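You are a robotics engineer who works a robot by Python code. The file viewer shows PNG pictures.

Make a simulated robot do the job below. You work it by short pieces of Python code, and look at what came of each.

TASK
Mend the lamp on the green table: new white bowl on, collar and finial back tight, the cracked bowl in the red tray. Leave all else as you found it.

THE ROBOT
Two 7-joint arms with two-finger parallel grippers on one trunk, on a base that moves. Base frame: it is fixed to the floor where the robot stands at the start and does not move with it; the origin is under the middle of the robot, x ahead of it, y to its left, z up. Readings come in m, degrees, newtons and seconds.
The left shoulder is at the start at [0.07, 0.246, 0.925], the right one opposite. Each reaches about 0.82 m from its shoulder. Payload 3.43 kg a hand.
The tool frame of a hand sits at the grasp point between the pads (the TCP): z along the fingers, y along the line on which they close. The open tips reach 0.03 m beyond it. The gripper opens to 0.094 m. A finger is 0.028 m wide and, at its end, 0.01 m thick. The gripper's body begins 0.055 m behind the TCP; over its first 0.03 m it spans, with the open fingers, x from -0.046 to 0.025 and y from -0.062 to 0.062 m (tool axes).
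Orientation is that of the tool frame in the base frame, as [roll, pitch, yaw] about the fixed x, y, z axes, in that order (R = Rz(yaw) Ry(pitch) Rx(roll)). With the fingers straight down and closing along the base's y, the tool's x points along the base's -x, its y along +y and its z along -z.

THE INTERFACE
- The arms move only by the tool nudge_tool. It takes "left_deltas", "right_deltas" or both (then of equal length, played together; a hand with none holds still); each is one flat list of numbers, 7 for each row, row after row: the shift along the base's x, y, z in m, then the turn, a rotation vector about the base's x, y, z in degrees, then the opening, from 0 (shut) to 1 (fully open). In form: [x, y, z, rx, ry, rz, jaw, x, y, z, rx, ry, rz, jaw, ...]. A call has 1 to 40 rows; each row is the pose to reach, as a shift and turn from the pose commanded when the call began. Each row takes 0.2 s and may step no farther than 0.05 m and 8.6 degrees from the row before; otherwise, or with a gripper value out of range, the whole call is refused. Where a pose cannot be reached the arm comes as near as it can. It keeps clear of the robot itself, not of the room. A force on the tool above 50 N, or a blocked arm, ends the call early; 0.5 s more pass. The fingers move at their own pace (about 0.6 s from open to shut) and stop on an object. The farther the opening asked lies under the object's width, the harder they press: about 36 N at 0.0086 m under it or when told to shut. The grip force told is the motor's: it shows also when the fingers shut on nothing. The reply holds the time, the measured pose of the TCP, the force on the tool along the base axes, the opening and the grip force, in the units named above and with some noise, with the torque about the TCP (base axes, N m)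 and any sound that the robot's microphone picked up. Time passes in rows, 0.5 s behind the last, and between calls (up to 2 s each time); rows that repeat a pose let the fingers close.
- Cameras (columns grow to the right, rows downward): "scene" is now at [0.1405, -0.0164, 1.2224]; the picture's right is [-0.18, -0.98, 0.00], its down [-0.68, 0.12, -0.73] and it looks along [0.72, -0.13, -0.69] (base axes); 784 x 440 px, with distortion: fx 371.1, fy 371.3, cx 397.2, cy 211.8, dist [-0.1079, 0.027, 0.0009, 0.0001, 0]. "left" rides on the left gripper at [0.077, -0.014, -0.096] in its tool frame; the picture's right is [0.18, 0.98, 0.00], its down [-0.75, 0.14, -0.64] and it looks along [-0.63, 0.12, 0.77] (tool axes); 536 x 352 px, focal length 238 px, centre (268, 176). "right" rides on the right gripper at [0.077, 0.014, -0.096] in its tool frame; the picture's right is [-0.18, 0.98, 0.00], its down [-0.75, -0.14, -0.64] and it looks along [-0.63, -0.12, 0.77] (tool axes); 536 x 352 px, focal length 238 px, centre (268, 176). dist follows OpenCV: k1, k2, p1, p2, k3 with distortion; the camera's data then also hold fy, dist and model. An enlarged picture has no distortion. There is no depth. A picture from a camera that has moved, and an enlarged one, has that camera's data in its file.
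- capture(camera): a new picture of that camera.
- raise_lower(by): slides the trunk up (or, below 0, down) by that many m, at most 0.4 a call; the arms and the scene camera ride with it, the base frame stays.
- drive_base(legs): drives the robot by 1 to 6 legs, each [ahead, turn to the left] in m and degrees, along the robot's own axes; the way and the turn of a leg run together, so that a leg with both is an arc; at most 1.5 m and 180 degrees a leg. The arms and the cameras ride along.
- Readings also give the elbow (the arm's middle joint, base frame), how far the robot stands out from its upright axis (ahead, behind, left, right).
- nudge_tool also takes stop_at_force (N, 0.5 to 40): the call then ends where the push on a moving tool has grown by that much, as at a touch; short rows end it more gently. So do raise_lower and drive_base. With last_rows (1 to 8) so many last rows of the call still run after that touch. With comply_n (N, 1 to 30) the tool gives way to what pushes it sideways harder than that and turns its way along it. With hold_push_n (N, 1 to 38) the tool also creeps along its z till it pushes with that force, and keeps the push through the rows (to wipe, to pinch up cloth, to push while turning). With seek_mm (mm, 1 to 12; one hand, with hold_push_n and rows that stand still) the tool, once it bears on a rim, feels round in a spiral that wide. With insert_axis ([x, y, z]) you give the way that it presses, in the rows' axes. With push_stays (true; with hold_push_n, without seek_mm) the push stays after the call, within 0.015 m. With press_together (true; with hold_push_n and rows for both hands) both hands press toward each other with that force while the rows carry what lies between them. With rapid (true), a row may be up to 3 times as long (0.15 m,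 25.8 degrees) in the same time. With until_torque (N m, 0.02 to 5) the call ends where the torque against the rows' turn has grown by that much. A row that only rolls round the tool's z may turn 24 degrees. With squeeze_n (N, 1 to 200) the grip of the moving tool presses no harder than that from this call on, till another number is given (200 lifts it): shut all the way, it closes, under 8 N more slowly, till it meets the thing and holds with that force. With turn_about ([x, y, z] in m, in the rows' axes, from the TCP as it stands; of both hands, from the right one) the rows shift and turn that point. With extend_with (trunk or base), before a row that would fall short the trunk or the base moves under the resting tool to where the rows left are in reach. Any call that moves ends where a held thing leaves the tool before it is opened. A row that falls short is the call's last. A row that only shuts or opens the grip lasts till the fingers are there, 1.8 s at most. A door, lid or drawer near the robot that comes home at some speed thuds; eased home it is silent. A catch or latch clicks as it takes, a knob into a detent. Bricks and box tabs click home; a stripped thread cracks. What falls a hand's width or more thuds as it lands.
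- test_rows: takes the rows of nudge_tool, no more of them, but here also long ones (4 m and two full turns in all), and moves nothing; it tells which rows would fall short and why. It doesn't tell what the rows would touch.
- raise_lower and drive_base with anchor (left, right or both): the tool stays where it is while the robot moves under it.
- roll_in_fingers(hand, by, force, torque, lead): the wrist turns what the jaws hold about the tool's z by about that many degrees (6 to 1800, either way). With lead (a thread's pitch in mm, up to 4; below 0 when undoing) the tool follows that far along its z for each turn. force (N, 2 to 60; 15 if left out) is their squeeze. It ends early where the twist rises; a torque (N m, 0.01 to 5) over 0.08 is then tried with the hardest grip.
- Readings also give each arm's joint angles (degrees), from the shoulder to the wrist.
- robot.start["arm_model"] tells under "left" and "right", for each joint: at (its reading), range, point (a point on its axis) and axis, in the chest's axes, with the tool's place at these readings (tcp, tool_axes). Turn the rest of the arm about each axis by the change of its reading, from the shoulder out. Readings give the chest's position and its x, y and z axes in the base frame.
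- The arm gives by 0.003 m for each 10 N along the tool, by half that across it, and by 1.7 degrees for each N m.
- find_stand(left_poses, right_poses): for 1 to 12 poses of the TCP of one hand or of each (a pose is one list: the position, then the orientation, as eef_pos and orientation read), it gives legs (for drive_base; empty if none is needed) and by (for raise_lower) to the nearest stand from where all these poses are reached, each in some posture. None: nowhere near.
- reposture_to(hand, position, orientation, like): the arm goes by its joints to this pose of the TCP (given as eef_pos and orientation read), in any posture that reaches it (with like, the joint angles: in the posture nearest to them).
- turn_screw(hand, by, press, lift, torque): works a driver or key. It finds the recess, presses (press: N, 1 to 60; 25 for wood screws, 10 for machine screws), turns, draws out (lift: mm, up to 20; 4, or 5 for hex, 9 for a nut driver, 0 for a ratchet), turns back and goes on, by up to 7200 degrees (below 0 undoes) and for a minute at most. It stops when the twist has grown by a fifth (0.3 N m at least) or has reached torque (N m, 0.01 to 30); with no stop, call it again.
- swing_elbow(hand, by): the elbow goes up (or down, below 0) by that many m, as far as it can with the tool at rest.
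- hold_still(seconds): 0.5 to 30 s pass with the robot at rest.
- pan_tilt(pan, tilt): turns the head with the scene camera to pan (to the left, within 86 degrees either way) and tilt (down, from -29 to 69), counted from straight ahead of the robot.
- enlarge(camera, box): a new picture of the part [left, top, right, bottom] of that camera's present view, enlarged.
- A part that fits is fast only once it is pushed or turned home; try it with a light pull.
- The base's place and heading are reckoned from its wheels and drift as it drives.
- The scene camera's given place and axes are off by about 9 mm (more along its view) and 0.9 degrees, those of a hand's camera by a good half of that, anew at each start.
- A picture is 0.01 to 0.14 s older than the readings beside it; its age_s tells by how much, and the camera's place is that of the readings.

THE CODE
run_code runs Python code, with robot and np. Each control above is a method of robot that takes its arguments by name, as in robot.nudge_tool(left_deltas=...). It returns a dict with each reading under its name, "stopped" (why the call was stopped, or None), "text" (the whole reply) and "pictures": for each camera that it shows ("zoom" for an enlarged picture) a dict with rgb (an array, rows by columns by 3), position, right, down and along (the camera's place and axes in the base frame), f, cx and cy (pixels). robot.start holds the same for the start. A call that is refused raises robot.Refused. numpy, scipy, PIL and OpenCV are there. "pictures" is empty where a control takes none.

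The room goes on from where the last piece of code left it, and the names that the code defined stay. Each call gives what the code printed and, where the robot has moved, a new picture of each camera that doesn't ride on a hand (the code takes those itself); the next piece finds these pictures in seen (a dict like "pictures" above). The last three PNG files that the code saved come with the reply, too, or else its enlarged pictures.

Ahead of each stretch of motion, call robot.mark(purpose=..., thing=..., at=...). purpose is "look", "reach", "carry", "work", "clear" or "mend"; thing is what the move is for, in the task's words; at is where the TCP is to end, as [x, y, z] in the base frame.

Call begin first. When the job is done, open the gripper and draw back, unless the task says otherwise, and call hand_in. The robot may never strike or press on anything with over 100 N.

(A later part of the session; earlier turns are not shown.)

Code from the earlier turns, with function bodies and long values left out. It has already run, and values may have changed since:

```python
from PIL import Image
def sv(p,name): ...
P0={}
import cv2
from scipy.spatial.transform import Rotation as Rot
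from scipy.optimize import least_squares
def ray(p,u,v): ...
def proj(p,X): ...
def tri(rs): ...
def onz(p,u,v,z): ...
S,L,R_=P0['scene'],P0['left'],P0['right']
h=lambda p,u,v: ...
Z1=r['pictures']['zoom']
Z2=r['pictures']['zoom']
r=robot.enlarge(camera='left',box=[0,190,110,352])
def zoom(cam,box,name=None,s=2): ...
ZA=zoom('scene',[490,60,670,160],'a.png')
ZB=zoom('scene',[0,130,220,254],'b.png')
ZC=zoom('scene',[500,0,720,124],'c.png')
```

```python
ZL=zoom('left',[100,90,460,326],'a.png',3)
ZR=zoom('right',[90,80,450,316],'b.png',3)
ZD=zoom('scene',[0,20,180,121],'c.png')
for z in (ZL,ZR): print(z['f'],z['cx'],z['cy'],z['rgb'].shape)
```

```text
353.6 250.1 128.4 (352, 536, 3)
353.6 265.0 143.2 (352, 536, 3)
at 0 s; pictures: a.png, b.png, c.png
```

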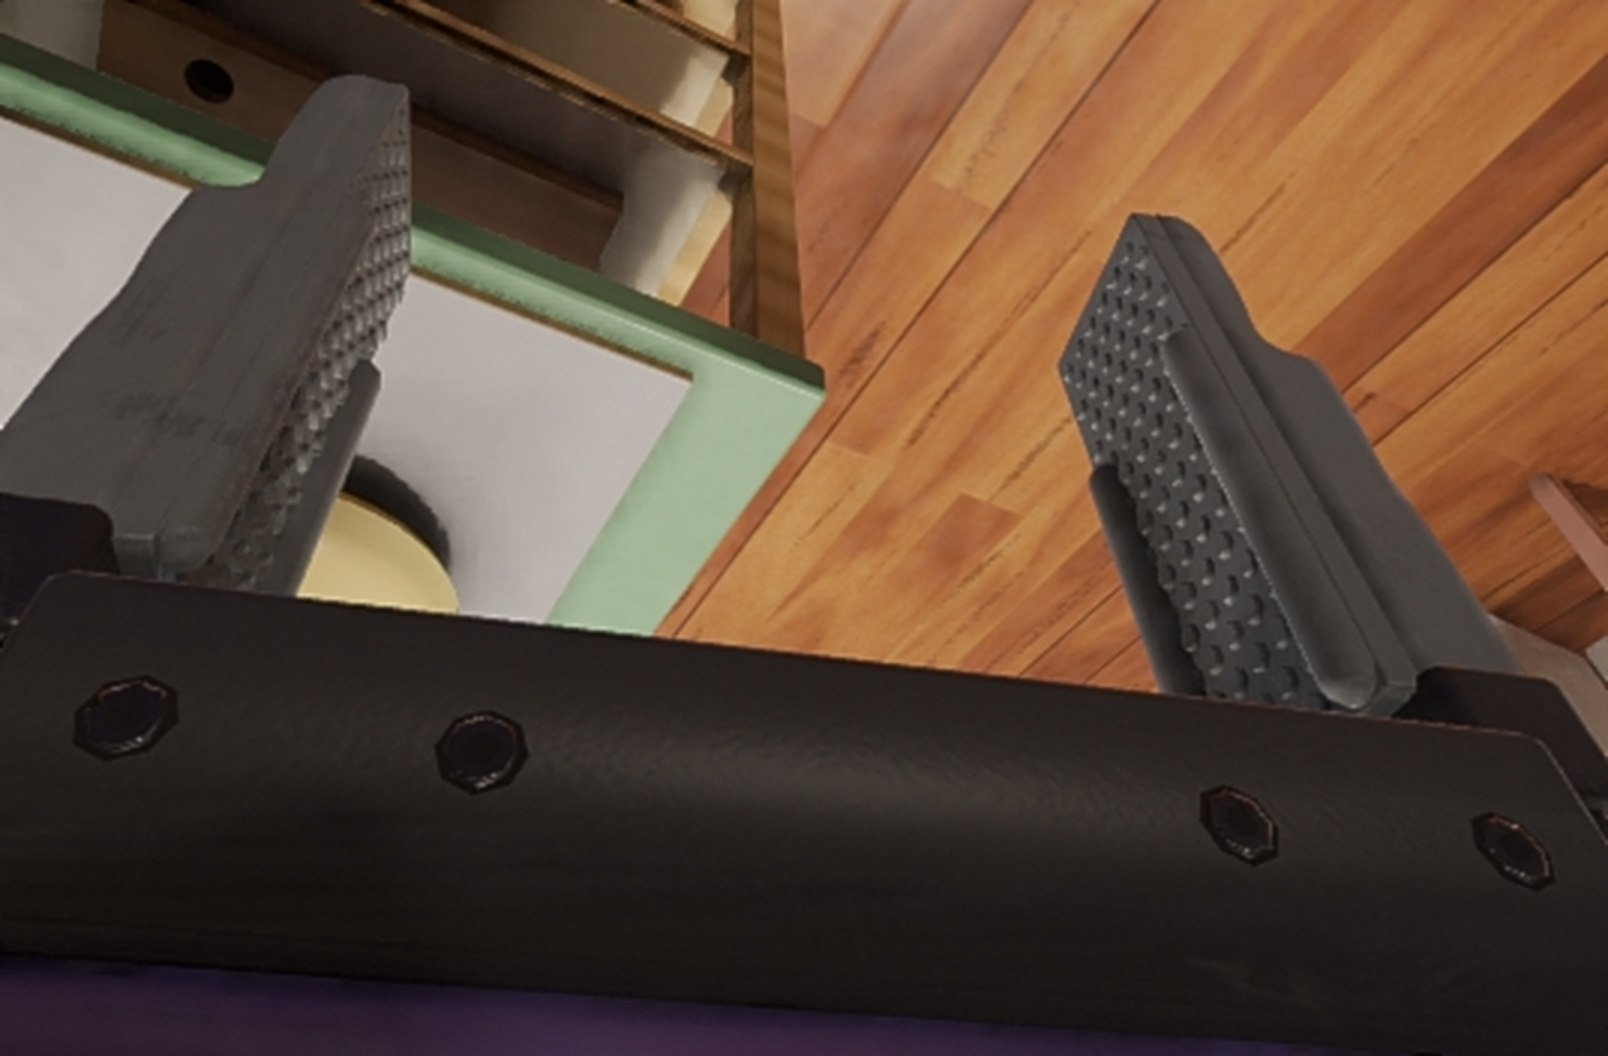

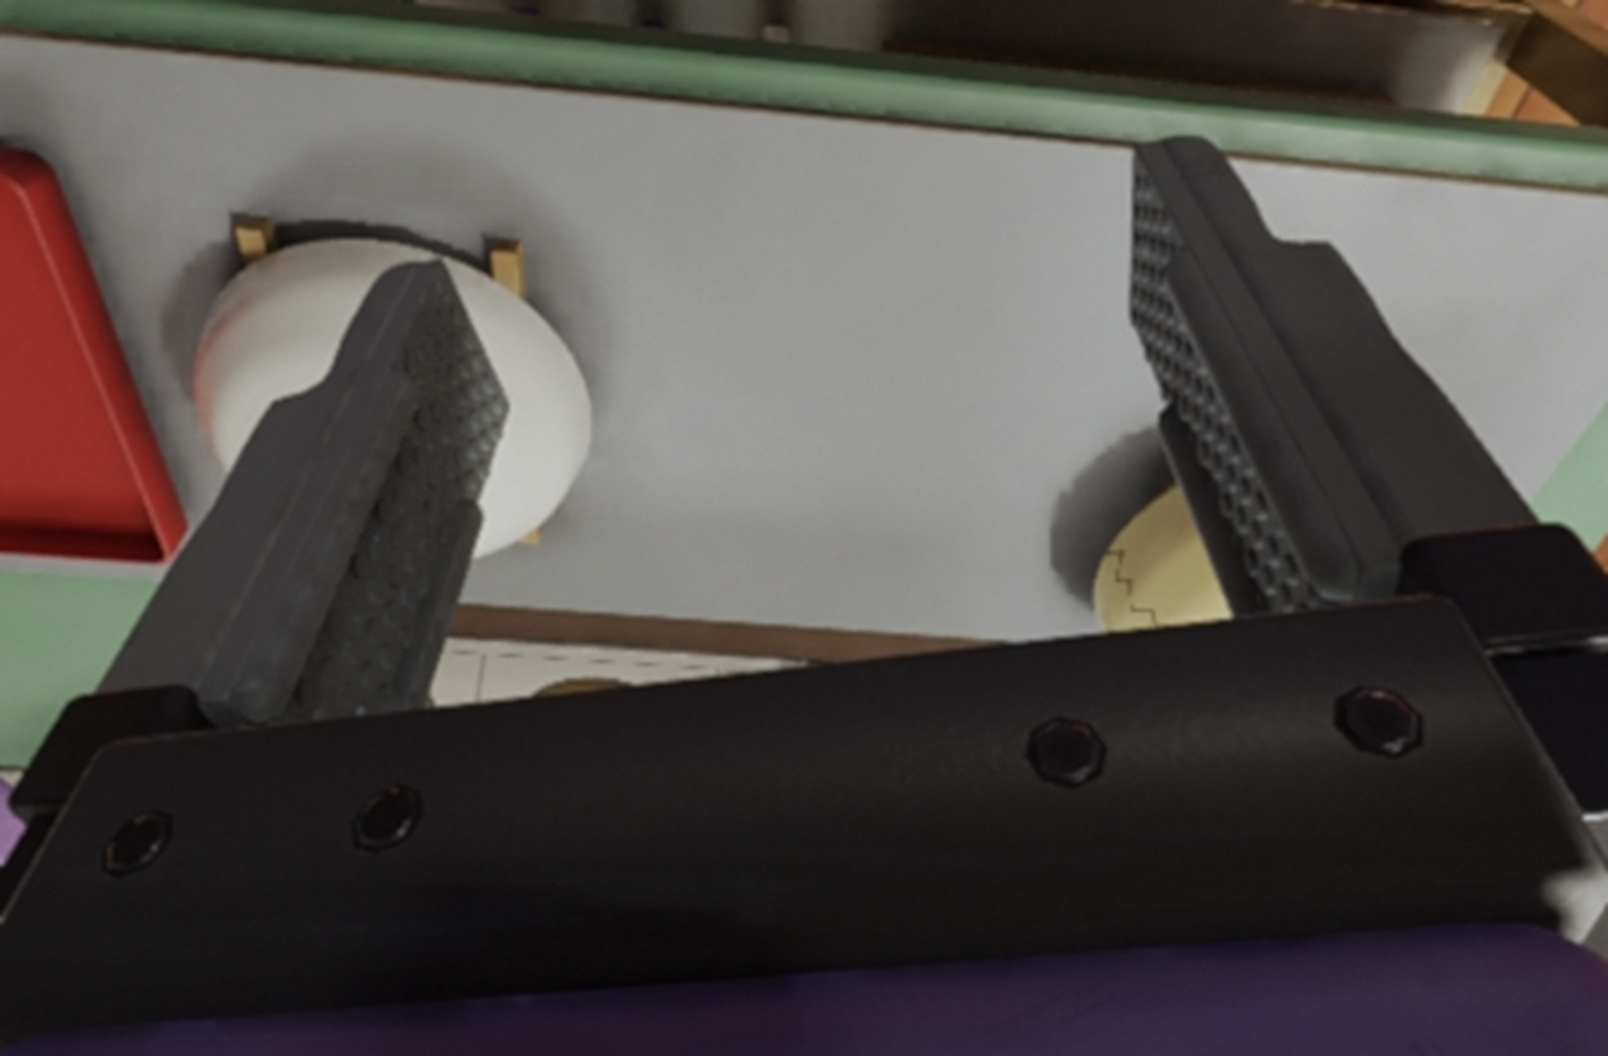

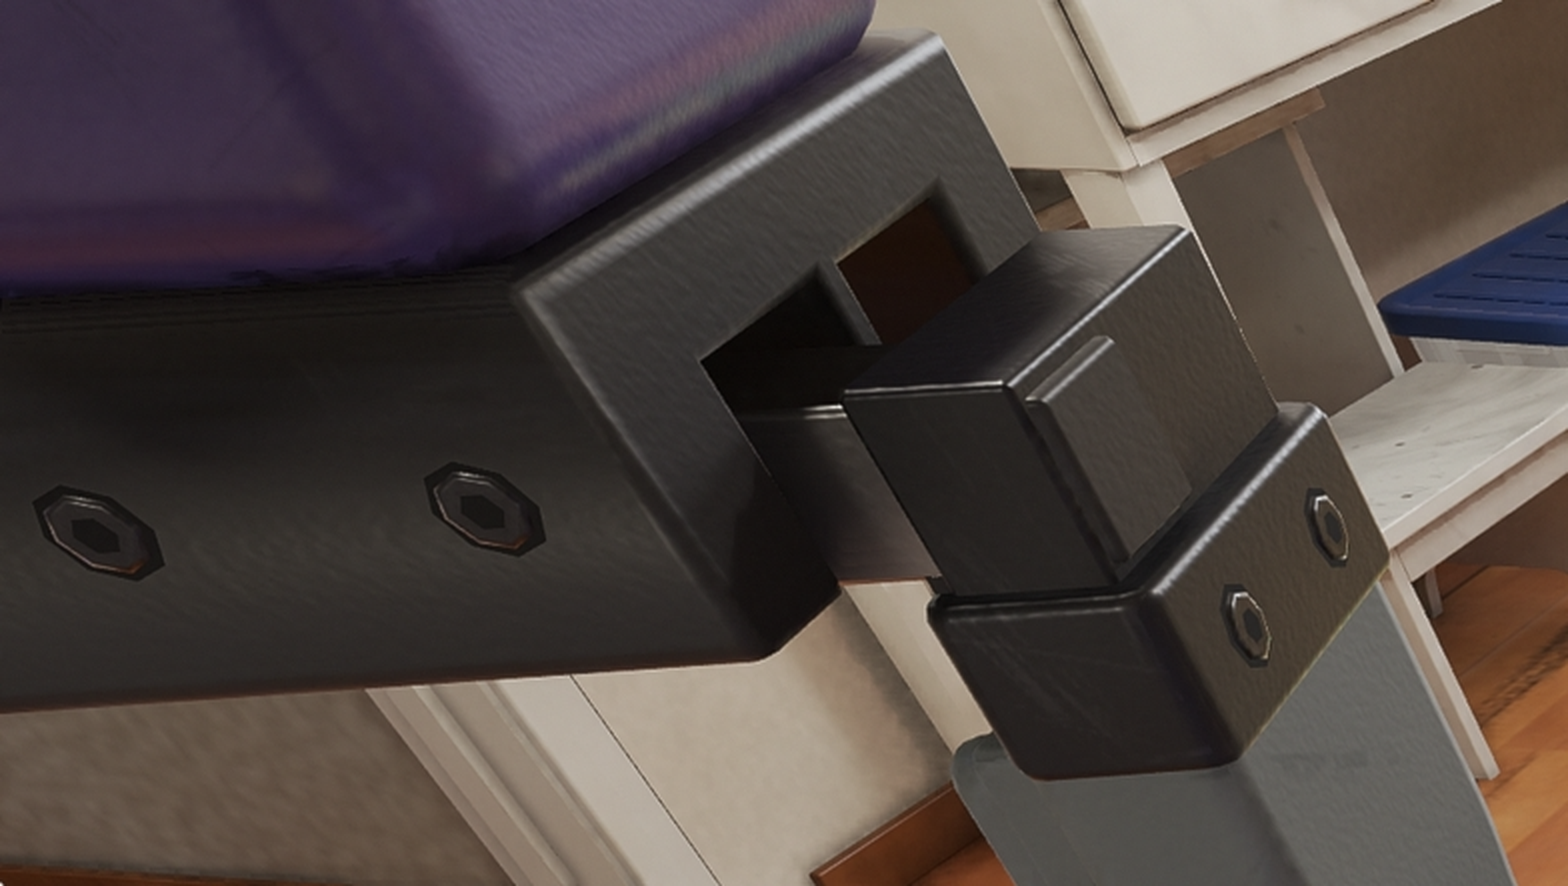

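```python
for i in range(3):
    r=robot.capture(camera='left'); print({k:v for k,v in r.items() if k not in('pictures',)} if i==0 else r.get('left_eef_pos'), r['pictures']['left']['position'],r['pictures']['left']['along'])
AM=robot.start['arm_model']
T0={s:(np.array(AM[s]['tcp'])+[0,0,0.925],np.array(AM[s]['tool_axes']).T) for s in ('left','right')}
def corr(p,e):
    M=np.stack([p['right'],p['down'],p['along']],1)
    U,_,Vt=np.linalg.svd(M); M=U@Vt
    M2=M@Rot.from_rotvec(e[3:6]).as_matrix()
    q=dict(p); q['position']=np.array(p['position'])+M@e[:3]; q['right'],q['down'],q['along']=M2.T
    return q
# gripper obs: (cam, pic, scale, hand, feat, u, v, sigma px(native of pic))
G=[('left',ZL,3,'left',('t',1,-1),407,86,1),('left',ZL,3,'left',('t',-1,-1),411,262,3),('left',ZL,3,'left',('t',1,1),1131,214,1),('left',ZL,3,'left',('t',-1,1),1059,367,1),
('left',ZL,3,'left',('s',2,-1),126,717,.5),('left',ZL,3,'left',('s',1,-1),481,752,.5),('left',ZL,3,'left',('s',1,1),1239,825,.5),('left',ZL,3,'left',('s',2,1),1513,851,.5),
('right',ZR,3,'right',('t',1,-1),441,260,1),('right',ZR,3,'right',('t',-1,-1),509,406,1),('right',ZR,3,'right',('t',1,1),1135,147,1),('right',ZR,3,'right',('t',-1,1),1132,320,3),
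('right',ZR,3,'right',('s',2,-1),137,843,.5),('right',ZR,3,'right',('s',1,-1),387,818,.5),('right',ZR,3,'right',('s',1,1),1066,751,.5),('right',ZR,3,'right',('s',2,1),1378,721,.5),
('scene',ZA,2,'right',('t',1,-1),1224,634,3),('scene',ZA,2,'right',('t',-1,-1),1057,503,3),('scene',ZA,2,'right',('t',1,1),307,726,3),
('scene',ZB,2,'left',('t',-1,1),286,566,3),('scene',ZB,2,'left',('t',1,1),115,765,3),('scene',ZB,2,'left',('t',1,-1),1246,637,3),
('scene',ZC,2,'right',('s',2,1),588,146,2),('scene',ZC,2,'right',('s',1,1),768,137,2),('scene',ZC,2,'right',('s',1,-1),1190,115,2),('scene',ZC,2,'right',('s',2,-1),1358,107,2),
('scene',ZD,2,'left',('s',1,-1),98,533,3),('scene',ZD,2,'left',('s',2,-1),485,509,3)]
ZE=zoom('scene',[520,130,680,240]); ZF=zoom('right',[60,90,240,208],'a.png',3); ZG=zoom('right',[430,90,536,160],'b.png',3); ZH=zoom('scene',[180,190,310,263],'c.png')
def gfeat(f,g):
    if f[0]=='t': return np.array([f[1]*g[0],f[2]*g[1],g[2]])
    return np.array([g[3],f[2]*g[3+f[1]],g[6]])
g0=np.array([.0135,.048,.03,.022,.022,.04,-.062]); gs=np.array([.0007,.001,.0005,.01,.01,.01,.01])
CI={'scene':0,'left':1,'right':2}
def res(x):
    E=x[:18].reshape(3,6); g=x[18:25]; o=[]
    for c,p,s,hd,f,u,v,sg in G:
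        X=T0[hd][0]+T0[hd][1]@gfeat(f,g)
        o+=list((proj(corr(p,E[CI[c]]),X)[0]-[u/s,v/s])/sg)
    o+=list(E[0]/np.r_[[.007]*3,[.012]*3]); o+=list((E[1:]/np.r_[[.004]*3,[.007]*3]).ravel()); o+=list((g-g0)/gs)
    return np.array(o)
sol=least_squares(res,np.r_[np.zeros(18),g0],x_scale=.01)
print(sol.x[:18].reshape(3,6),sol.x[18:],np.round(sol.fun,1))
```

```text
{'stopped': None, 'text': 'taken', 'taken': ''} [0.2537 0.1266 1.1876] [ 0.6296  0.1197 -0.7677]
None [0.2537 0.1266 1.1876] [ 0.6296  0.1197 -0.7677]
None [0.2537 0.1266 1.1876] [ 0.6296  0.1197 -0.7677]
[[-0.0028  0.0043  0.0112 -0.0044 -0.0071 -0.0063]
 [-0.0033 -0.0015  0.0007  0.0006  0.0049 -0.0006]
 [ 0.001  -0.0002 -0.0069 -0.0012 -0.0007 -0.003 ]] [ 0.0134  0.0479  0.03    0.024   0.0215  0.0392 -0.0641] [-0.1  0.7 -0.1  0.5  0.4 -0.4 -0.2 -0.6 -0.   0.1  0.1 -0.3 -0.1 -0.1 -0.   0.3  0.4  0.1 -0.   0.  -0.3 -0.1 -0.2 -0.5 -0.1 -0.1  0.   0.1  0.1
  0.2  0.  -0.2  0.1  0.2  0.2 -0.2 -0.2  0.   0.3 -0.4 -0.6  0.1  0.2  0.1  0.2 -0.1  0.1 -0.1 -0.1  0.1 -0.3 -0.1  0.3  0.1 -0.3  0.1 -0.4  0.6
  1.6 -0.4 -0.6 -0.5 -0.8 -0.4  0.2  0.1  0.7 -0.1  0.3 -0.  -1.7 -0.2 -0.1 -0.4 -0.1 -0.1  0.   0.2 -0.  -0.1 -0.2]
at 0 s; pictures: a.png, b.png, c.png
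```

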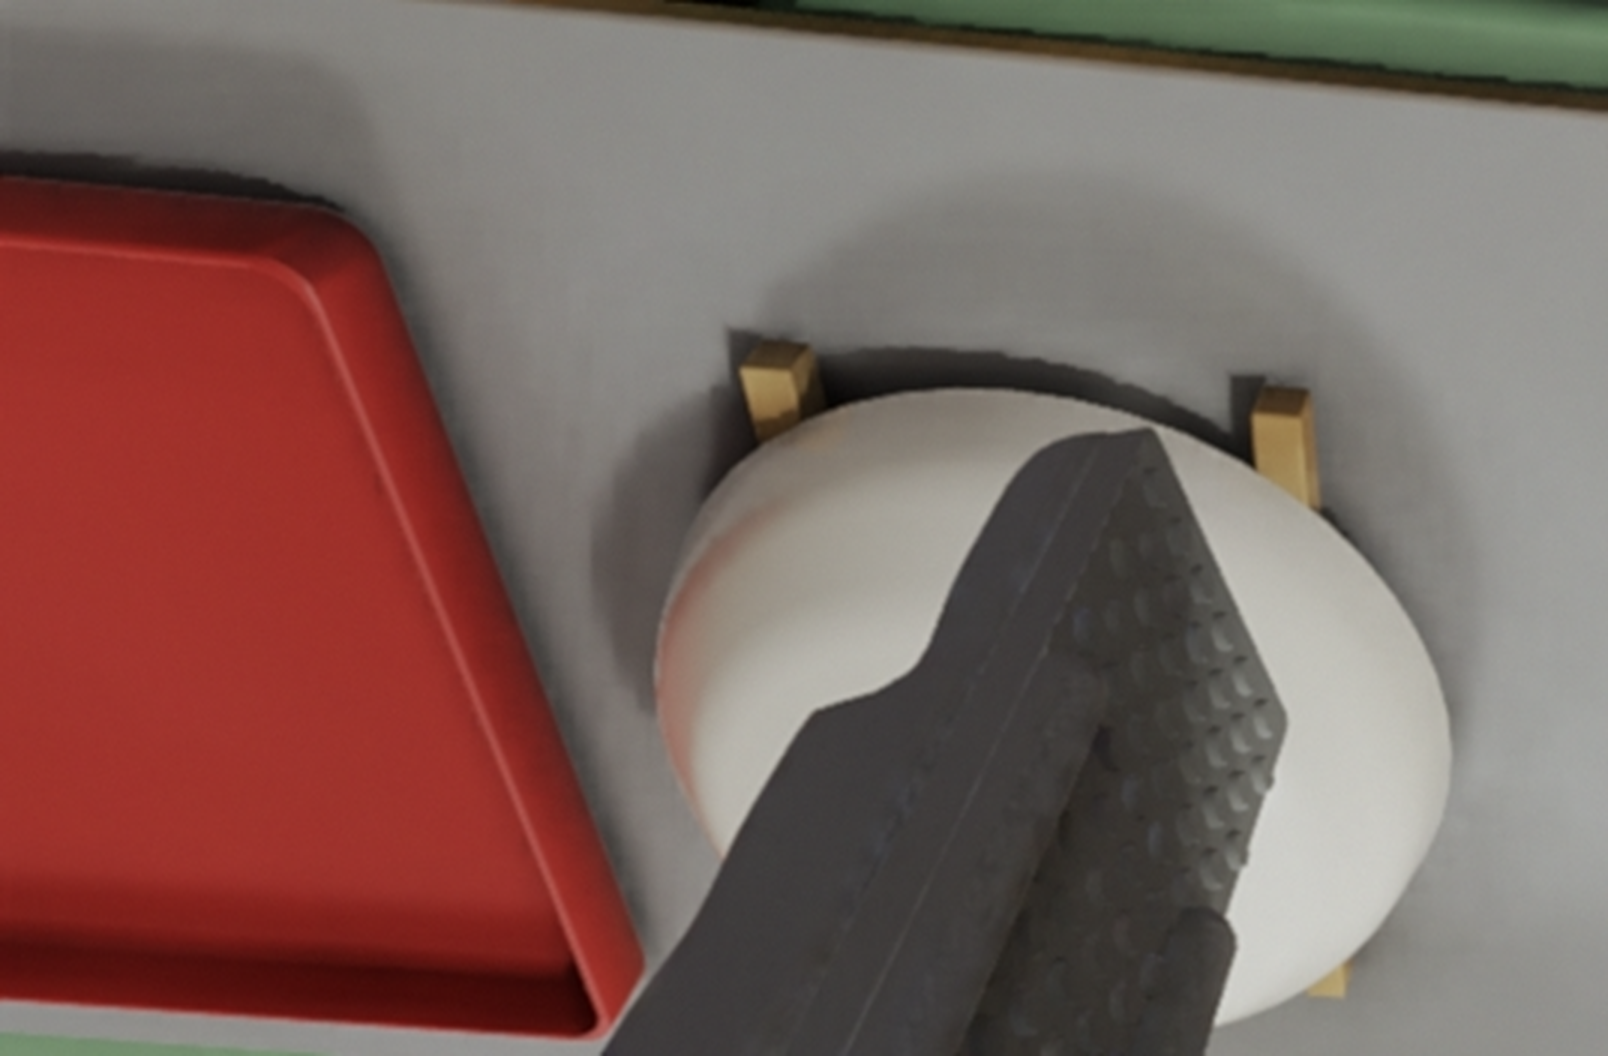

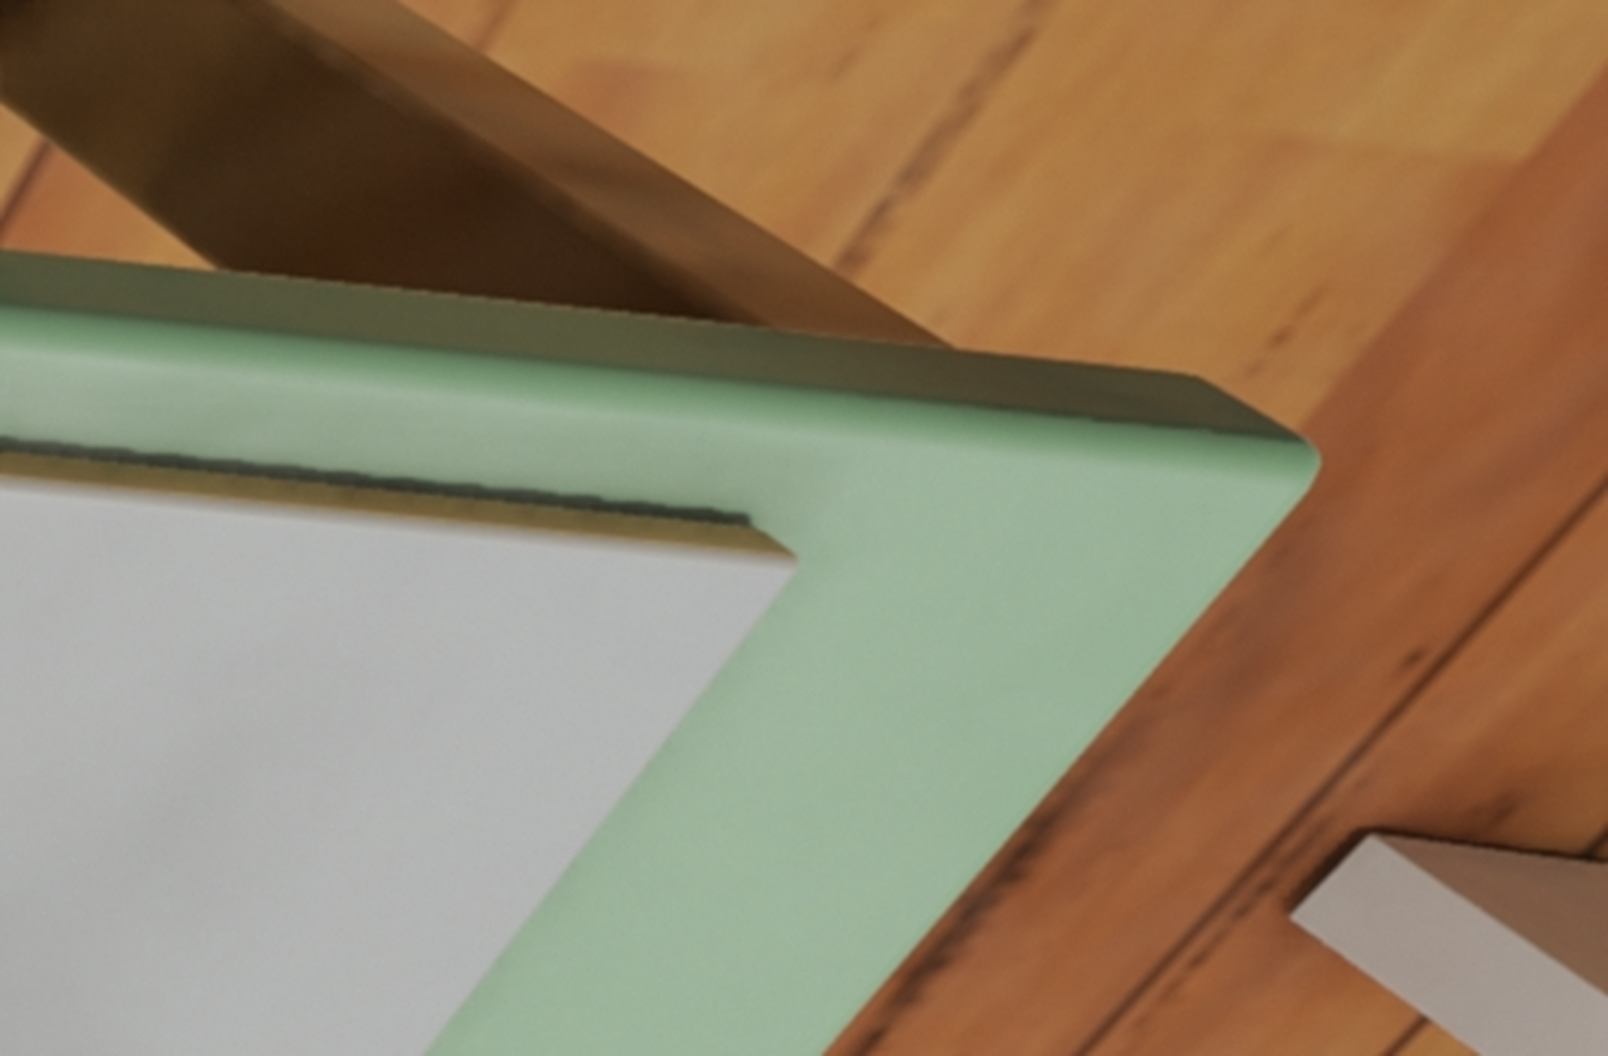

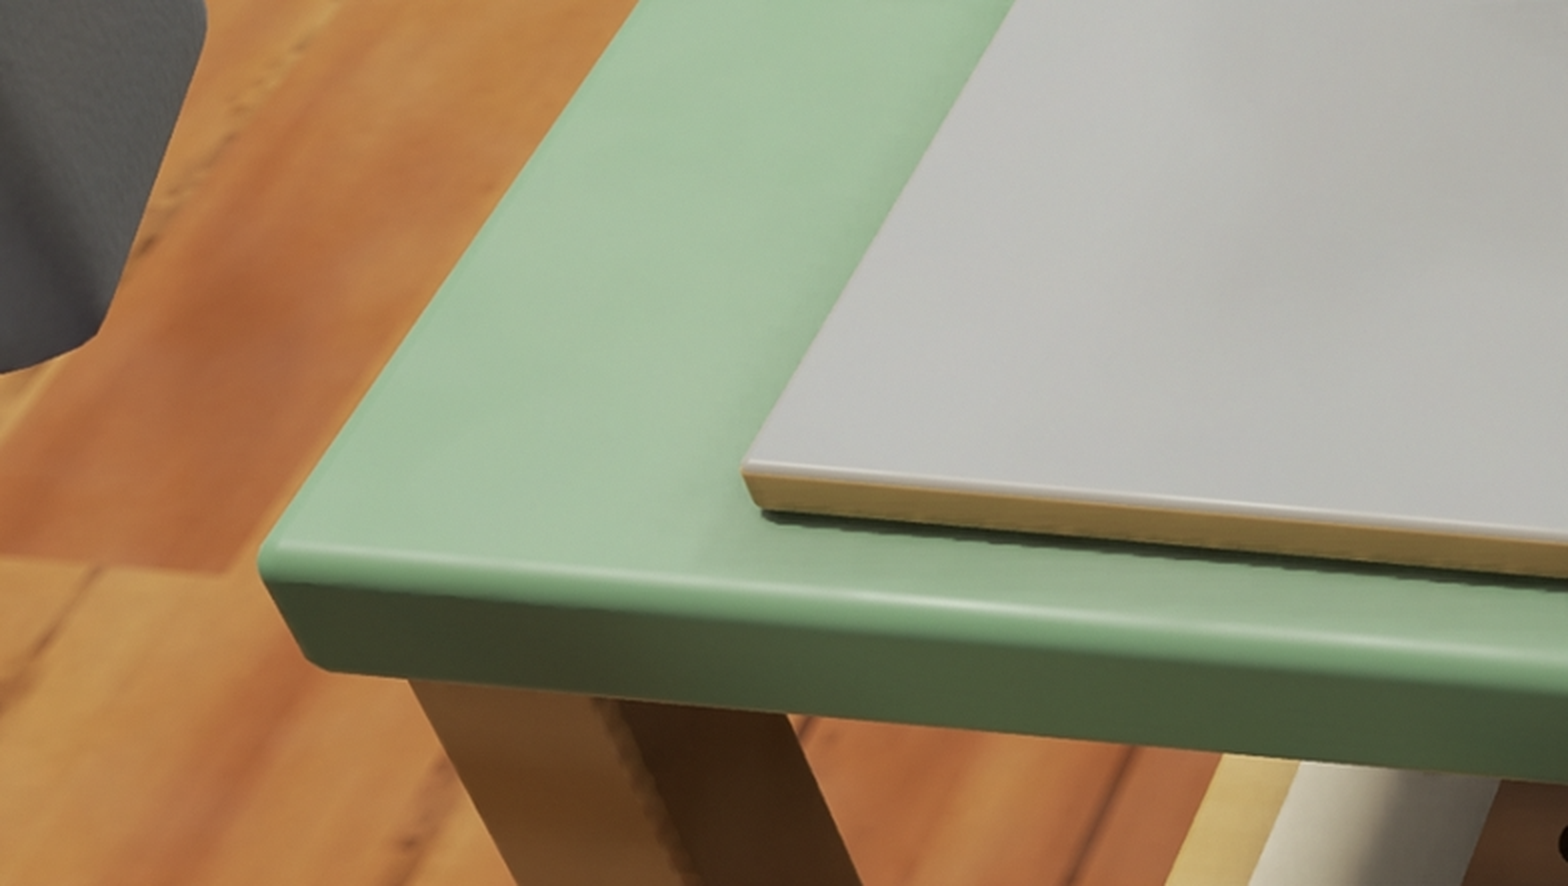

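```python
W=[[('scene',ZH,741/2,467/2,2),('right',ZG,799/3,563/3,1.5),('left',ZL,692/3,381/3,.7)],
[('scene',ZE,239,381,1.5),('right',ZF,1288/3,387/3,1)],[('scene',ZE,498,402,1.5),('right',ZF,785/3,341/3,1)],
[('scene',ZE,245,362,1.5),('right',ZF,1276/3,417/3,1)],[('scene',ZE,511,383,1.5),('right',ZF,768/3,369/3,1)],[('scene',ZE,158,115,1.5),('right',ZF,1346/3,996/3,1)]]
def res2(x):
    o=list(res(x[:25])); E=x[:18].reshape(3,6); X=x[25:].reshape(-1,3)
    for Xi,ob in zip(X,W):
        for c,p,u,v,sg in ob: o+=list((proj(corr(p,E[CI[c]]),Xi)[0]-[u,v])/sg)
    o+=[(X[1,2]-X[0,2])/.0005,(X[2,2]-X[0,2])/.0005,(X[3,2]-X[4,2])/.0005,(X[3,2]-X[5,2])/.0005]+list((X[1,:2]-X[3,:2])/.0005)+list((X[2,:2]-X[4,:2])/.0005)
    return np.array(o)
X0=np.array([onz(ob[0][1],ob[0][2],ob[0][3],.8) for ob in W])
sol2=least_squares(res2,np.r_[sol.x,X0.ravel()],x_scale=.01)
ECAM=sol2.x[:18].reshape(3,6); GF=sol2.x[18:25]
print(ECAM,GF,sol2.x[25:].reshape(-1,3),np.round(sol2.fun,1))
C=lambda c,p: corr(p,ECAM[CI[c]])
zb=sol2.x[27]; zbar=sol2.x[25:].reshape(-1,3)[3,2]
def fitcirc(P):
    P=np.array(P)[:,:2]; s=least_squares(lambda c:np.linalg.norm(P-c[:2],axis=1)-c[2],[*P.mean(0),.05]); return s.x,np.abs(s.fun).max()
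ze=C('scene',ZE); zf=C('right',ZF)
rim=[onz(ze,u,v,zbar) for u,v in [(124,215),(140,255),(175,290),(208,315),(260,343),(330,365),(400,372),(470,366),(510,349),(540,305)]]
print(fitcirc(rim))
rim2=[onz(zf,u/3,v/3,zbar) for u,v in [(700,507),(760,444),(830,410),(980,387),(1120,410),(1255,468),(1320,510),(1400,604)]]
print(fitcirc(rim2),fitcirc(rim+rim2))
Sc=C('scene',S)
for n,(u,v) in dict(tray_nl=(1360,485),tray_nr=(1567,500),tray_fl=(1272,328),card_l=(841,254),card_r=(1240,282),bfl=(598,257),bnr=(1567,541)).items(): print(n,onz(Sc,u/2,v/2,zb))
z2=C('scene',Z2)
print(fitcirc([onz(z2,u/2,v/2,zb) for u,v in [(530,715),(600,742),(680,757),(770,761),(860,754),(950,733),(1030,700),(1090,660)]]))
for z in (.83,.84,.85): print(z,fitcirc([onz(z2,u/2,v/2,z) for u,v in [(218,480),(245,540),(325,605),(450,665),(600,697),(750,705),(900,690),(1050,647),(1200,572),(1290,490),(1325,425)]]))
```

```text
[[-0.0029  0.0039  0.011  -0.0065 -0.0065 -0.0065]
 [-0.0033 -0.0017  0.0005 -0.0008  0.005  -0.0008]
 [ 0.0009 -0.0004 -0.0071 -0.003   0.0001 -0.0032]] [ 0.0135  0.048   0.03    0.024   0.0216  0.0393 -0.0642] [[ 0.5656  0.1576  0.8088]
 [ 0.4891 -0.3383  0.8089]
 [ 0.4611 -0.434   0.8088]
 [ 0.4893 -0.3381  0.8197]
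 [ 0.4612 -0.4339  0.8197]
 [ 0.6522 -0.3804  0.8198]] [ 0.   0.6 -0.1  0.5  0.4 -0.4 -0.2 -0.7 -0.1  0.1  0.1 -0.3 -0.  -0.  -0.   0.3  0.3 -0.1 -0.1 -0.2 -0.5 -0.1 -0.3 -0.5 -0.1 -0.2  0.1  0.1  0.1
  0.3 -0.1 -0.1 -0.1  0.  -0.  -0.5 -0.4 -0.2  0.2 -0.6 -0.7  0.1  0.3  0.   0.  -0.1  0.  -0.2  0.2  0.   0.1 -0.1  0.2  0.3 -0.1  0.4 -0.4  0.6
  1.6 -0.5 -0.5 -0.5 -0.8 -0.4  0.1 -0.1  0.7 -0.1  0.2 -0.1 -1.8 -0.4  0.  -0.5 -0.1 -0.   0.   0.2 -0.  -0.1 -0.2  0.4 -0.2  0.3 -0.1  0.   0.2
 -0.8  0.2 -0.4  0.4  0.3  0.2  0.6  0.2  0.7 -0.1  0.3 -0.3 -0.3 -0.  -0.6 -0.1 -0.5  0.4 -0.6  0.3  0.1  0.1  0.1 -0.1 -0.4 -0.3 -0.1 -0.2]
(array([ 0.5565, -0.4115,  0.085 ]), np.float64(0.000704245617642818))
(array([ 0.5559, -0.4112,  0.0852]), np.float64(0.0007710951781059322)) (array([ 0.556 , -0.4114,  0.085 ]), np.float64(0.0012121738885410294))
tray_nl [ 0.4223 -0.5014  0.8088]
tray_nr [ 0.3769 -0.6638  0.8088]
tray_fl [ 0.6159 -0.5596  0.8088]
card_l [ 0.8056 -0.1767  0.8088]
card_r [ 0.6938 -0.577   0.8088]
bfl [0.8449 0.0741 0.8088]
bnr [ 0.3438 -0.6255  0.8088]
(array([ 0.7202, -0.0238,  0.0593]), np.float64(0.00020812410190695213))
0.83 (array([ 0.7346, -0.0241,  0.0874]), np.float64(0.0006271617118615569))
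0.84 (array([ 0.7192, -0.0238,  0.0851]), np.float64(0.0006107442884492054))
0.85 (array([ 0.7038, -0.0236,  0.0828]), np.float64(0.0005943268653060968))
at 0 s; pictures: none, as the robot has not moved
```

```python
LC=np.array([.7200,-.0238]); WC=np.array([.556,-.4114])
def axis_z(p,u,v,c):
    o,d=ray(p,u,v); t=np.dot(c-o[:2],d[:2])/np.dot(d[:2],d[:2]); X=o+t*d; return X[2],np.linalg.norm(X[:2]-c)
print('hole',axis_z(ze,378,122,WC))
z1=C('scene',Z1)
print('fin top',axis_z(z1,769/2,120/2,LC))
def circ_on_axis(p,pts,c,s=2):
    f=lambda x:[np.linalg.norm(onz(p,u/s,v/s,x[0])[:2]-c)-x[1] for u,v in pts]
    so=least_squares(f,[.9,.02]); return so.x,np.abs(so.fun).max()
print('collar top',circ_on_axis(z1,[(640,402),(665,442),(730,467),(800,470),(880,455),(940,422),(959,385),(930,340),(880,320),(700,333),(660,360)],LC))
print('collar bot',circ_on_axis(z1,[(650,465),(680,497),(740,516),(800,520),(870,509),(930,480),(961,440)],LC))
print('neck bot',circ_on_axis(z1,[(722,380),(745,400),(795,409),(845,397),(873,370)],LC))
print('knob bot',circ_on_axis(z1,[(690,288),(720,311),(785,320),(850,304),(885,272)],LC))
print('knob top',circ_on_axis(z1,[(681,205),(710,228),(775,239),(840,225),(879,193)],LC))
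print('flat',circ_on_axis(ze,[(311,105),(325,133),(365,155),(410,162),(440,154),(448,138),(430,110)],WC,1))
print('hole',circ_on_axis(ze,[(362,119),(378,130),(394,126),(380,114)],WC,1))
# profile from silhouette: max radius allowed at each z
def prof(p,pts,c,zs,s=1):
    return np.array([min(np.linalg.norm(onz(p,u/s,v/s,z)[:2]-c) for u,v in pts) for z in zs])
def dens(pts,n=30):
    from scipy.interpolate import splprep,splev
    t,_=splprep(np.array(pts,float).T,s=len(pts)*.3); return np.array(splev(np.linspace(0,1,300),t)).T
img=ZE['rgb'].astype(int)
zs=np.arange(0,.064,.004)
print(zs)
print(prof(zf,dens([(1320,510),(1400,604),(1435,680),(1451,765),(1438,840),(1400,910),(1350,960),(1290,1000),(1220,1027)]),WC,zbar+zs,3))
print(prof(z1,dens([(1375,845),(1389,785),(1380,715),(1350,630),(1300,550),(1230,475),(1150,408),(1080,372),(1020,356),(945,348)]),LC,.8395+zs,2))
print(prof(ze,dens([(124,215),(125,190),(140,157),(160,130),(200,102),(250,81),(310,73),(370,79),(420,91),(470,120),(510,160),(540,205),(552,255),(547,290)]),WC,zbar+zs,1))
```

```text
hole (np.float64(0.8793553123298137), np.float64(0.00016850782614718008))
fin top (np.float64(0.9460962812537392), np.float64(0.00011998893670778565))
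collar top (array([0.9055, 0.023 ]), np.float64(0.000352935627215209))
collar bot (array([0.8975, 0.0227]), np.float64(0.00026675534823284927))
neck bot (array([0.8799, 0.0482]), np.float64(0.006384585307028401))
knob bot (array([0.8918, 0.0556]), np.float64(0.007925313186808995))
knob top (array([0.9356, 0.0138]), np.float64(0.00036610678164732124))
flat (array([0.8792, 0.0261]), np.float64(0.000643536357021933))
hole (array([1.212 , 0.5704]), np.float64(3.5915714846623814e-13))
[0.    0.004 0.008 0.012 0.016 0.02  0.024 0.028 0.032 0.036 0.04  0.044 0.048 0.052 0.056 0.06 ]
[0.0844 0.0853 0.085  0.084  0.0825 0.0805 0.0781 0.0751 0.0718 0.0686 0.0656 0.0627 0.0602 0.0579 0.0558 0.0541]
[0.0847 0.0843 0.0834 0.082  0.0803 0.0782 0.0758 0.0731 0.0701 0.0669 0.063  0.0559 0.049  0.0423 0.0359 0.0301]
[0.0843 0.0843 0.0837 0.0828 0.0814 0.0796 0.0775 0.0747 0.0712 0.0673 0.063  0.0584 0.0531 0.0465 0.0396 0.0325]
at 0 s; pictures: none, as the robot has not moved
```

```python
def circ_on_axis(p,pts,c,s=2,x0=None):
    f=lambda x:[np.linalg.norm(onz(p,u/s,v/s,x[0])[:2]-c)-x[1] for u,v in pts]
    m=(np.array(pts[0])+np.array(pts[-1]))/2/s
    so=least_squares(f,x0 or [axis_z(p,*m,c)[0],.012]); return so.x,np.abs(so.fun).max()
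print('neck bot',circ_on_axis(z1,[(722,380),(745,400),(795,409),(845,397),(873,370)],LC))
print('knob bot',circ_on_axis(z1,[(690,288),(720,311),(785,320),(850,304),(885,272)],LC))
TH=np.arctan2(-(0.5656-0.3438),0.1576+0.6255); print(np.degrees(TH))
U=np.array([np.cos(TH),np.sin(TH)]); V=np.array([-np.sin(TH),np.cos(TH)])
uv=lambda X: np.array([X[:2]@U,X[:2]@V])
print('lamp',uv(LC),'white',uv(WC),'edge',uv(onz(C('scene',ZH),130,285,zb-.008)))
print('tray bottom near',[uv(onz(zf,u/3,v/3,zb)) for u,v in [(0,177),(300,205)]],'left',[uv(onz(zf,u/3,v/3,zb)) for u,v in [(390,280),(640,950)]])
for hh in (.02,.025,.03):
    print(hh,'top near',[uv(onz(zf,u/3,v/3,zb+hh)) for u,v in [(0,240),(240,258)]],'left',[uv(onz(zf,u/3,v/3,zb+hh)) for u,v in [(320,305),(598,990)]],'far',[uv(onz(zf,u/3,v/3,zb+hh)) for u,v in [(0,998),(560,1037)]])
ZT=zoom('scene',[620,140,784,255],'a.png')
# arm model
def fk(s,q,allp=False):
    m=AM[s]; R=np.eye(3); t=np.zeros(3); pts=[]; ax=[]
    for i in range(7):
        a=np.array(m['axis'][i]); a=a/np.linalg.norm(a); p=np.array(m['point'][i])
        pts.append(R@p+t); ax.append(R@a)
        Ri=cv2.Rodrigues(a*np.radians(q[i]-m['at'][i]))[0]
        t=R@(p-Ri@p)+t; R=R@Ri
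    P=R@np.array(m['tcp'])+t; Rt=R@np.array(m['tool_axes']).T
    return (P,Rt,np.array(pts),np.array(ax)) if allp else (P,Rt)
def ik(s,P,Rt,q0,it=60,w=0.02):
    rg=np.array(AM[s]['range']); q=np.array(q0,float); mid=rg.mean(1); hr=(rg[:,1]-rg[:,0])/2
    for k in range(it):
        p,R,pts,ax=fk(s,q,True)
        e=np.r_[P-p,.3*cv2.Rodrigues(Rt@R.T)[0].ravel()]
        J=np.r_[np.cross(ax,p-pts).T,.3*ax.T]
        Jp=J.T@np.linalg.inv(J@J.T+1e-4*np.eye(6))
        n=(q-mid)/hr
        dq=Jp@e+((np.eye(7)-Jp@J)@(-w*6*n**5) if k<it-8 else 0)
        dq=np.degrees(dq); dq*=min(1,15/max(1e-9,np.abs(dq).max()))
        q=np.clip(q+dq,rg[:,0],rg[:,1])
    p,R=fk(s,q); return q,np.linalg.norm(np.r_[P-p,.3*cv2.Rodrigues(Rt@R.T)[0].ravel()])
Rz=lambda a:Rot.from_euler('z',a,degrees=True).as_matrix()
Ry=lambda a:Rot.from_euler('y',a,degrees=True).as_matrix()
Rx=lambda a:Rot.from_euler('x',a,degrees=True).as_matrix()
DOWN=np.diag([-1.,1,-1])
rng=np.random.default_rng(0)
def allsol(s,P,Rt,n=25):
    rg=np.array(AM[s]['range']); out=[]
    for i in range(n):
        q0=np.r_[rng.uniform([20,0,-60,30],[150,80,80,110]),rng.uniform(rg[4:,0],rg[4:,1])]
        q,e=ik(s,P,Rt,q0,it=90,w=.05)
        if e<1e-3 and not any(np.abs(q[4:]-o[4:]).max()<50 for o in out): out.append(q)
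    return out
for s,sg in (('left',1),('right',-1)):
    for yaw in (-90,0,90):
        print(s,yaw,[np.round(q) for q in allsol(s,np.array([.55,sg*.082,.88-1.1]),Rz(yaw)@DOWN)])
```

```text
neck bot (array([0.9084, 0.0108]), np.float64(0.00019956232745985646))
knob bot (array([0.9236, 0.0138]), np.float64(0.0002696896967158656))
-15.813888427371888
lamp [0.6992 0.1733] white [ 0.6471 -0.2443] edge [0.4836 0.3664]
tray bottom near [array([ 0.5406, -0.4339]), array([ 0.5409, -0.3789])] left [array([ 0.5557, -0.3671]), array([ 0.7436, -0.3686])]
0.02 top near [array([ 0.5426, -0.422 ]), array([ 0.542 , -0.3792])] left [array([ 0.5506, -0.3679]), array([ 0.7373, -0.3684])] far [array([ 0.7549, -0.5162]), array([ 0.7558, -0.3827])]
0.025 top near [array([ 0.5397, -0.4175]), array([ 0.5391, -0.3753])] left [array([ 0.5476, -0.3641]), array([ 0.7317, -0.3647])] far [array([ 0.7491, -0.5105]), array([ 0.7499, -0.3788])]
0.03 top near [array([ 0.5368, -0.413 ]), array([ 0.5362, -0.3714])] left [array([ 0.5446, -0.3604]), array([ 0.7262, -0.3609])] far [array([ 0.7432, -0.5047]), array([ 0.7441, -0.3748])]
left -90 [array([105.,  22.,  64.,  83.,  83.,  86., 120.]), array([114.,  17.,  51.,  83., -39., -76., -17.])]
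left 0 [array([ 107.,   21.,   62.,   83.,   85.,   84., -150.]), array([119.,  13.,  44.,  83., -32., -71.,  68.]), array([ 57.,  15., 132.,  83.,  -9., 147., 168.])]
left 90 [array([130.,  -6.,  21.,  83.,  -1., -58., 134.]), array([106.,  22.,  63.,  83.,  83.,  86., -60.])]
right -90 [array([105.,  22.,  65.,  83.,  81.,  87., -60.]), array([130.,  -6.,  21.,  83.,  -1., -58., 134.])]
right 0 [array([112.,  18.,  55.,  83., -41., -79.,  75.]), array([ 107.,   21.,   61.,   83.,   85.,   84., -150.]), array([ 57.,  15., 132.,  83.,  -9., 147., 168.])]
right 90 [array([ 97.,  25.,  75.,  83.,  70.,  95., 118.]), array([109.,  20.,  59.,  83., -45., -83., -12.])]
at 0 s; pictures: a.png
```

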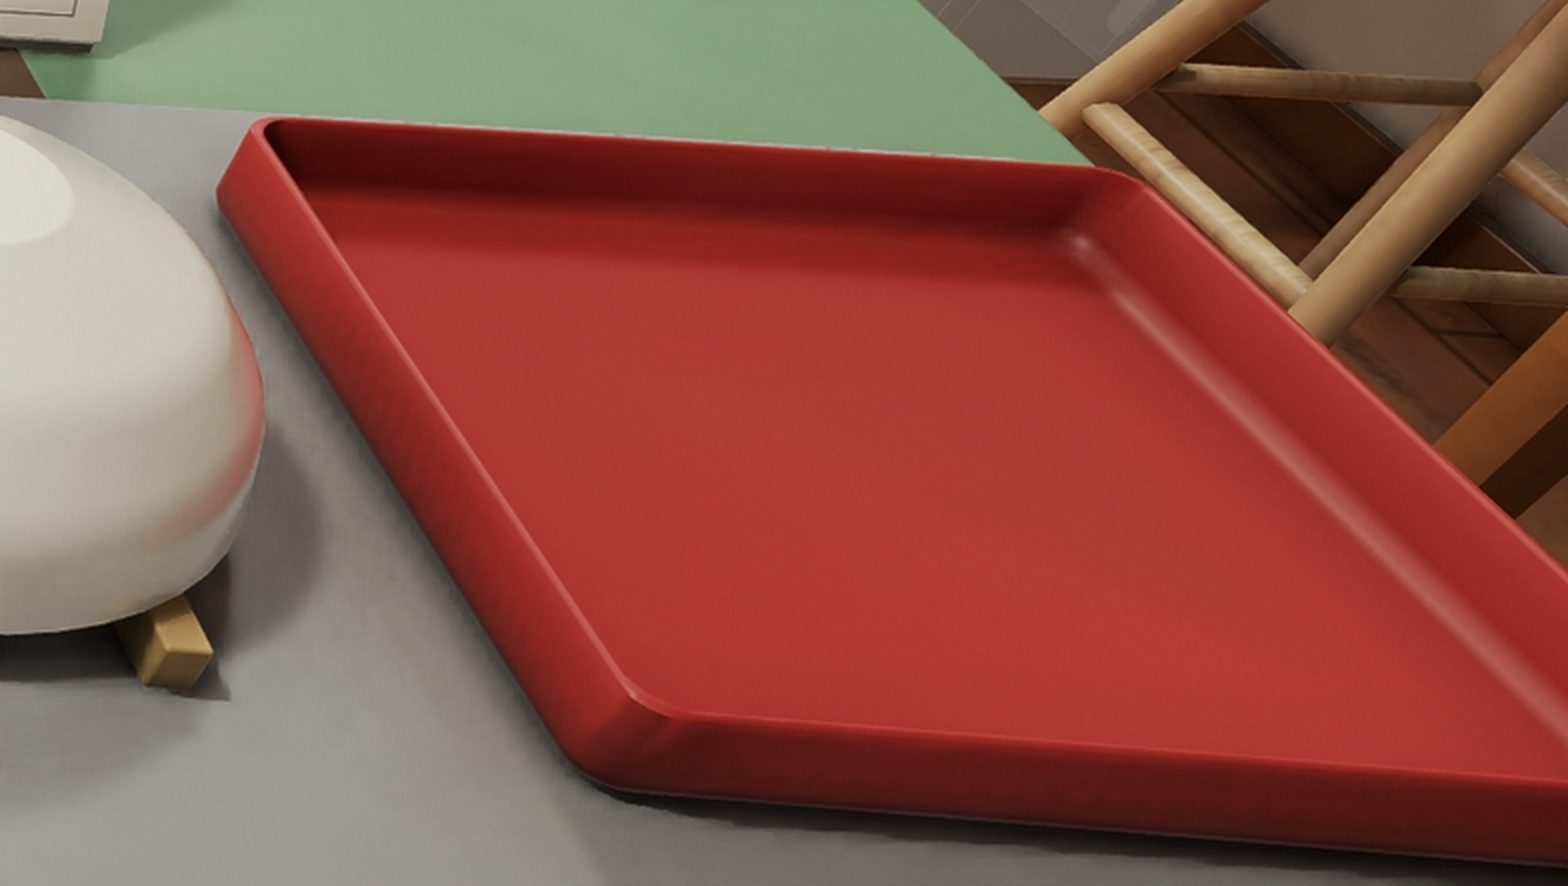

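```python
zt=C('scene',ZT)
print([uv(onz(zt,u/2,v/2,zb+.022)) for u,v in [(290,117),(1090,167),(1170,205),(1560,562),(270,155),(620,675),(700,713),(1550,776)]])
def show(r):
    print(r['text'])
robot.mark(purpose='reach',thing='lamp',at=[0.33,0.14,1.29])
r=robot.raise_lower(by=0.2)
robot.mark(purpose='look',thing='lamp and the floor before the green table',at=[0.33,0.14,1.29])
r=robot.pan_tilt(pan=0,tilt=57); show(r); last=r
```

```text
[array([ 0.7557, -0.3804]), array([ 0.754 , -0.5733]), array([ 0.7386, -0.5831]), array([ 0.6096, -0.5835]), array([ 0.7373, -0.3686]), array([ 0.553 , -0.3681]), array([ 0.5436, -0.3789]), array([ 0.5435, -0.5362])]
time_s: 4.1
left_eef_pos: [0.3309, 0.1394, 1.2907]
left_orientation: [-180.0, -0.1, -180.0]
left_contact_force: [0.1, 0.3, 0.4]
left_wrist_torque: [-0.01, 0.02, 0.03]
left_gripper_width: 0.094
left_finger_force: 0.0
left_joint angles: [157.7, 38.4, 73.2, 98.4, 91.4, 140.7, -172.5]
left_elbow: [0.1705, 0.4024, 1.3471]
right_eef_pos: [0.3751, -0.1988, 1.2909]
right_orientation: [179.9, 0.2, -180.0]
right_contact_force: [-0.9, -0.7, 0.4]
right_wrist_torque: [0.03, 0.05, 0.01]
right_gripper_width: 0.094
right_finger_force: 0.1
right_joint angles: [169.6, 36.5, 49.9, 93.7, 17.8, -134.8, 92.9]
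right_elbow: [0.1312, -0.4011, 1.3642]
trunk travel left (down, up): [-0.705, 0.135]
robot x, y, heading: [0.0017, -0.0022, 0.1]
stands out: [0.428, 0.272, 0.477, 0.481]
chest position: [-0.0002, 0.0, 1.1241]
chest axes: [[1.0, 0.0, -0.0001], [0.0, 1.0, 0.0], [0.0001, 0.0, 1.0]]
head pan, tilt: [0.0, 56.9]
at 4 s; pictures: scene
```

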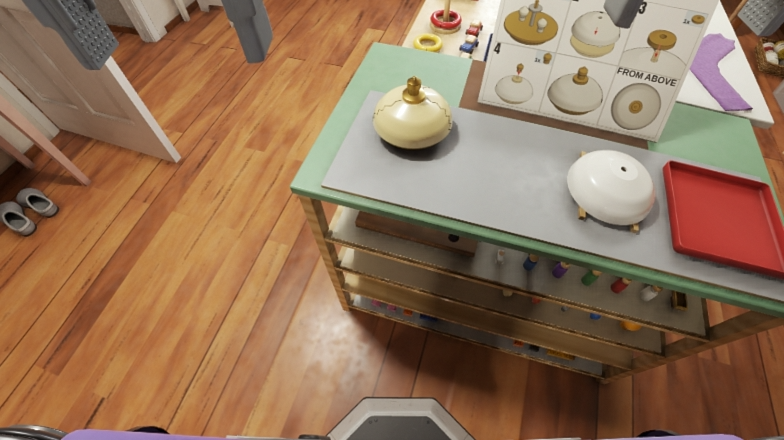

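```python
S1=seen['scene']; s1=C('scene',S1)
print(S1['position'])
for z in (.15,.3):
    print([onz(s1,u,v,z) for u,v in [(361,398),(438,399),(328,433),(473,436)]])
print('feet',uv(onz(s1,346,311,0)),uv(onz(s1,603,384,0)))
ZK=zoom('scene',[470,0,720,141],'a.png')
Z3=zoom('scene',[340,70,485,152],'b.png')
Z4=zoom('scene',[535,145,695,236],'c.png')
```

```text
[ 0.1272 -0.0001  1.4018]
[array([0.2479, 0.1174, 0.15  ]), array([ 0.2469, -0.1187,  0.15  ]), array([0.1482, 0.2103, 0.15  ]), array([ 0.1436, -0.2182,  0.15  ])]
[array([0.2336, 0.1035, 0.3   ]), array([ 0.2328, -0.104 ,  0.3   ]), array([0.146 , 0.1852, 0.3   ]), array([ 0.142 , -0.1914,  0.3   ])]
feet [0.4927 0.3534] [ 0.486  -0.6193]
at 4 s; pictures: a.png, b.png, c.png
```

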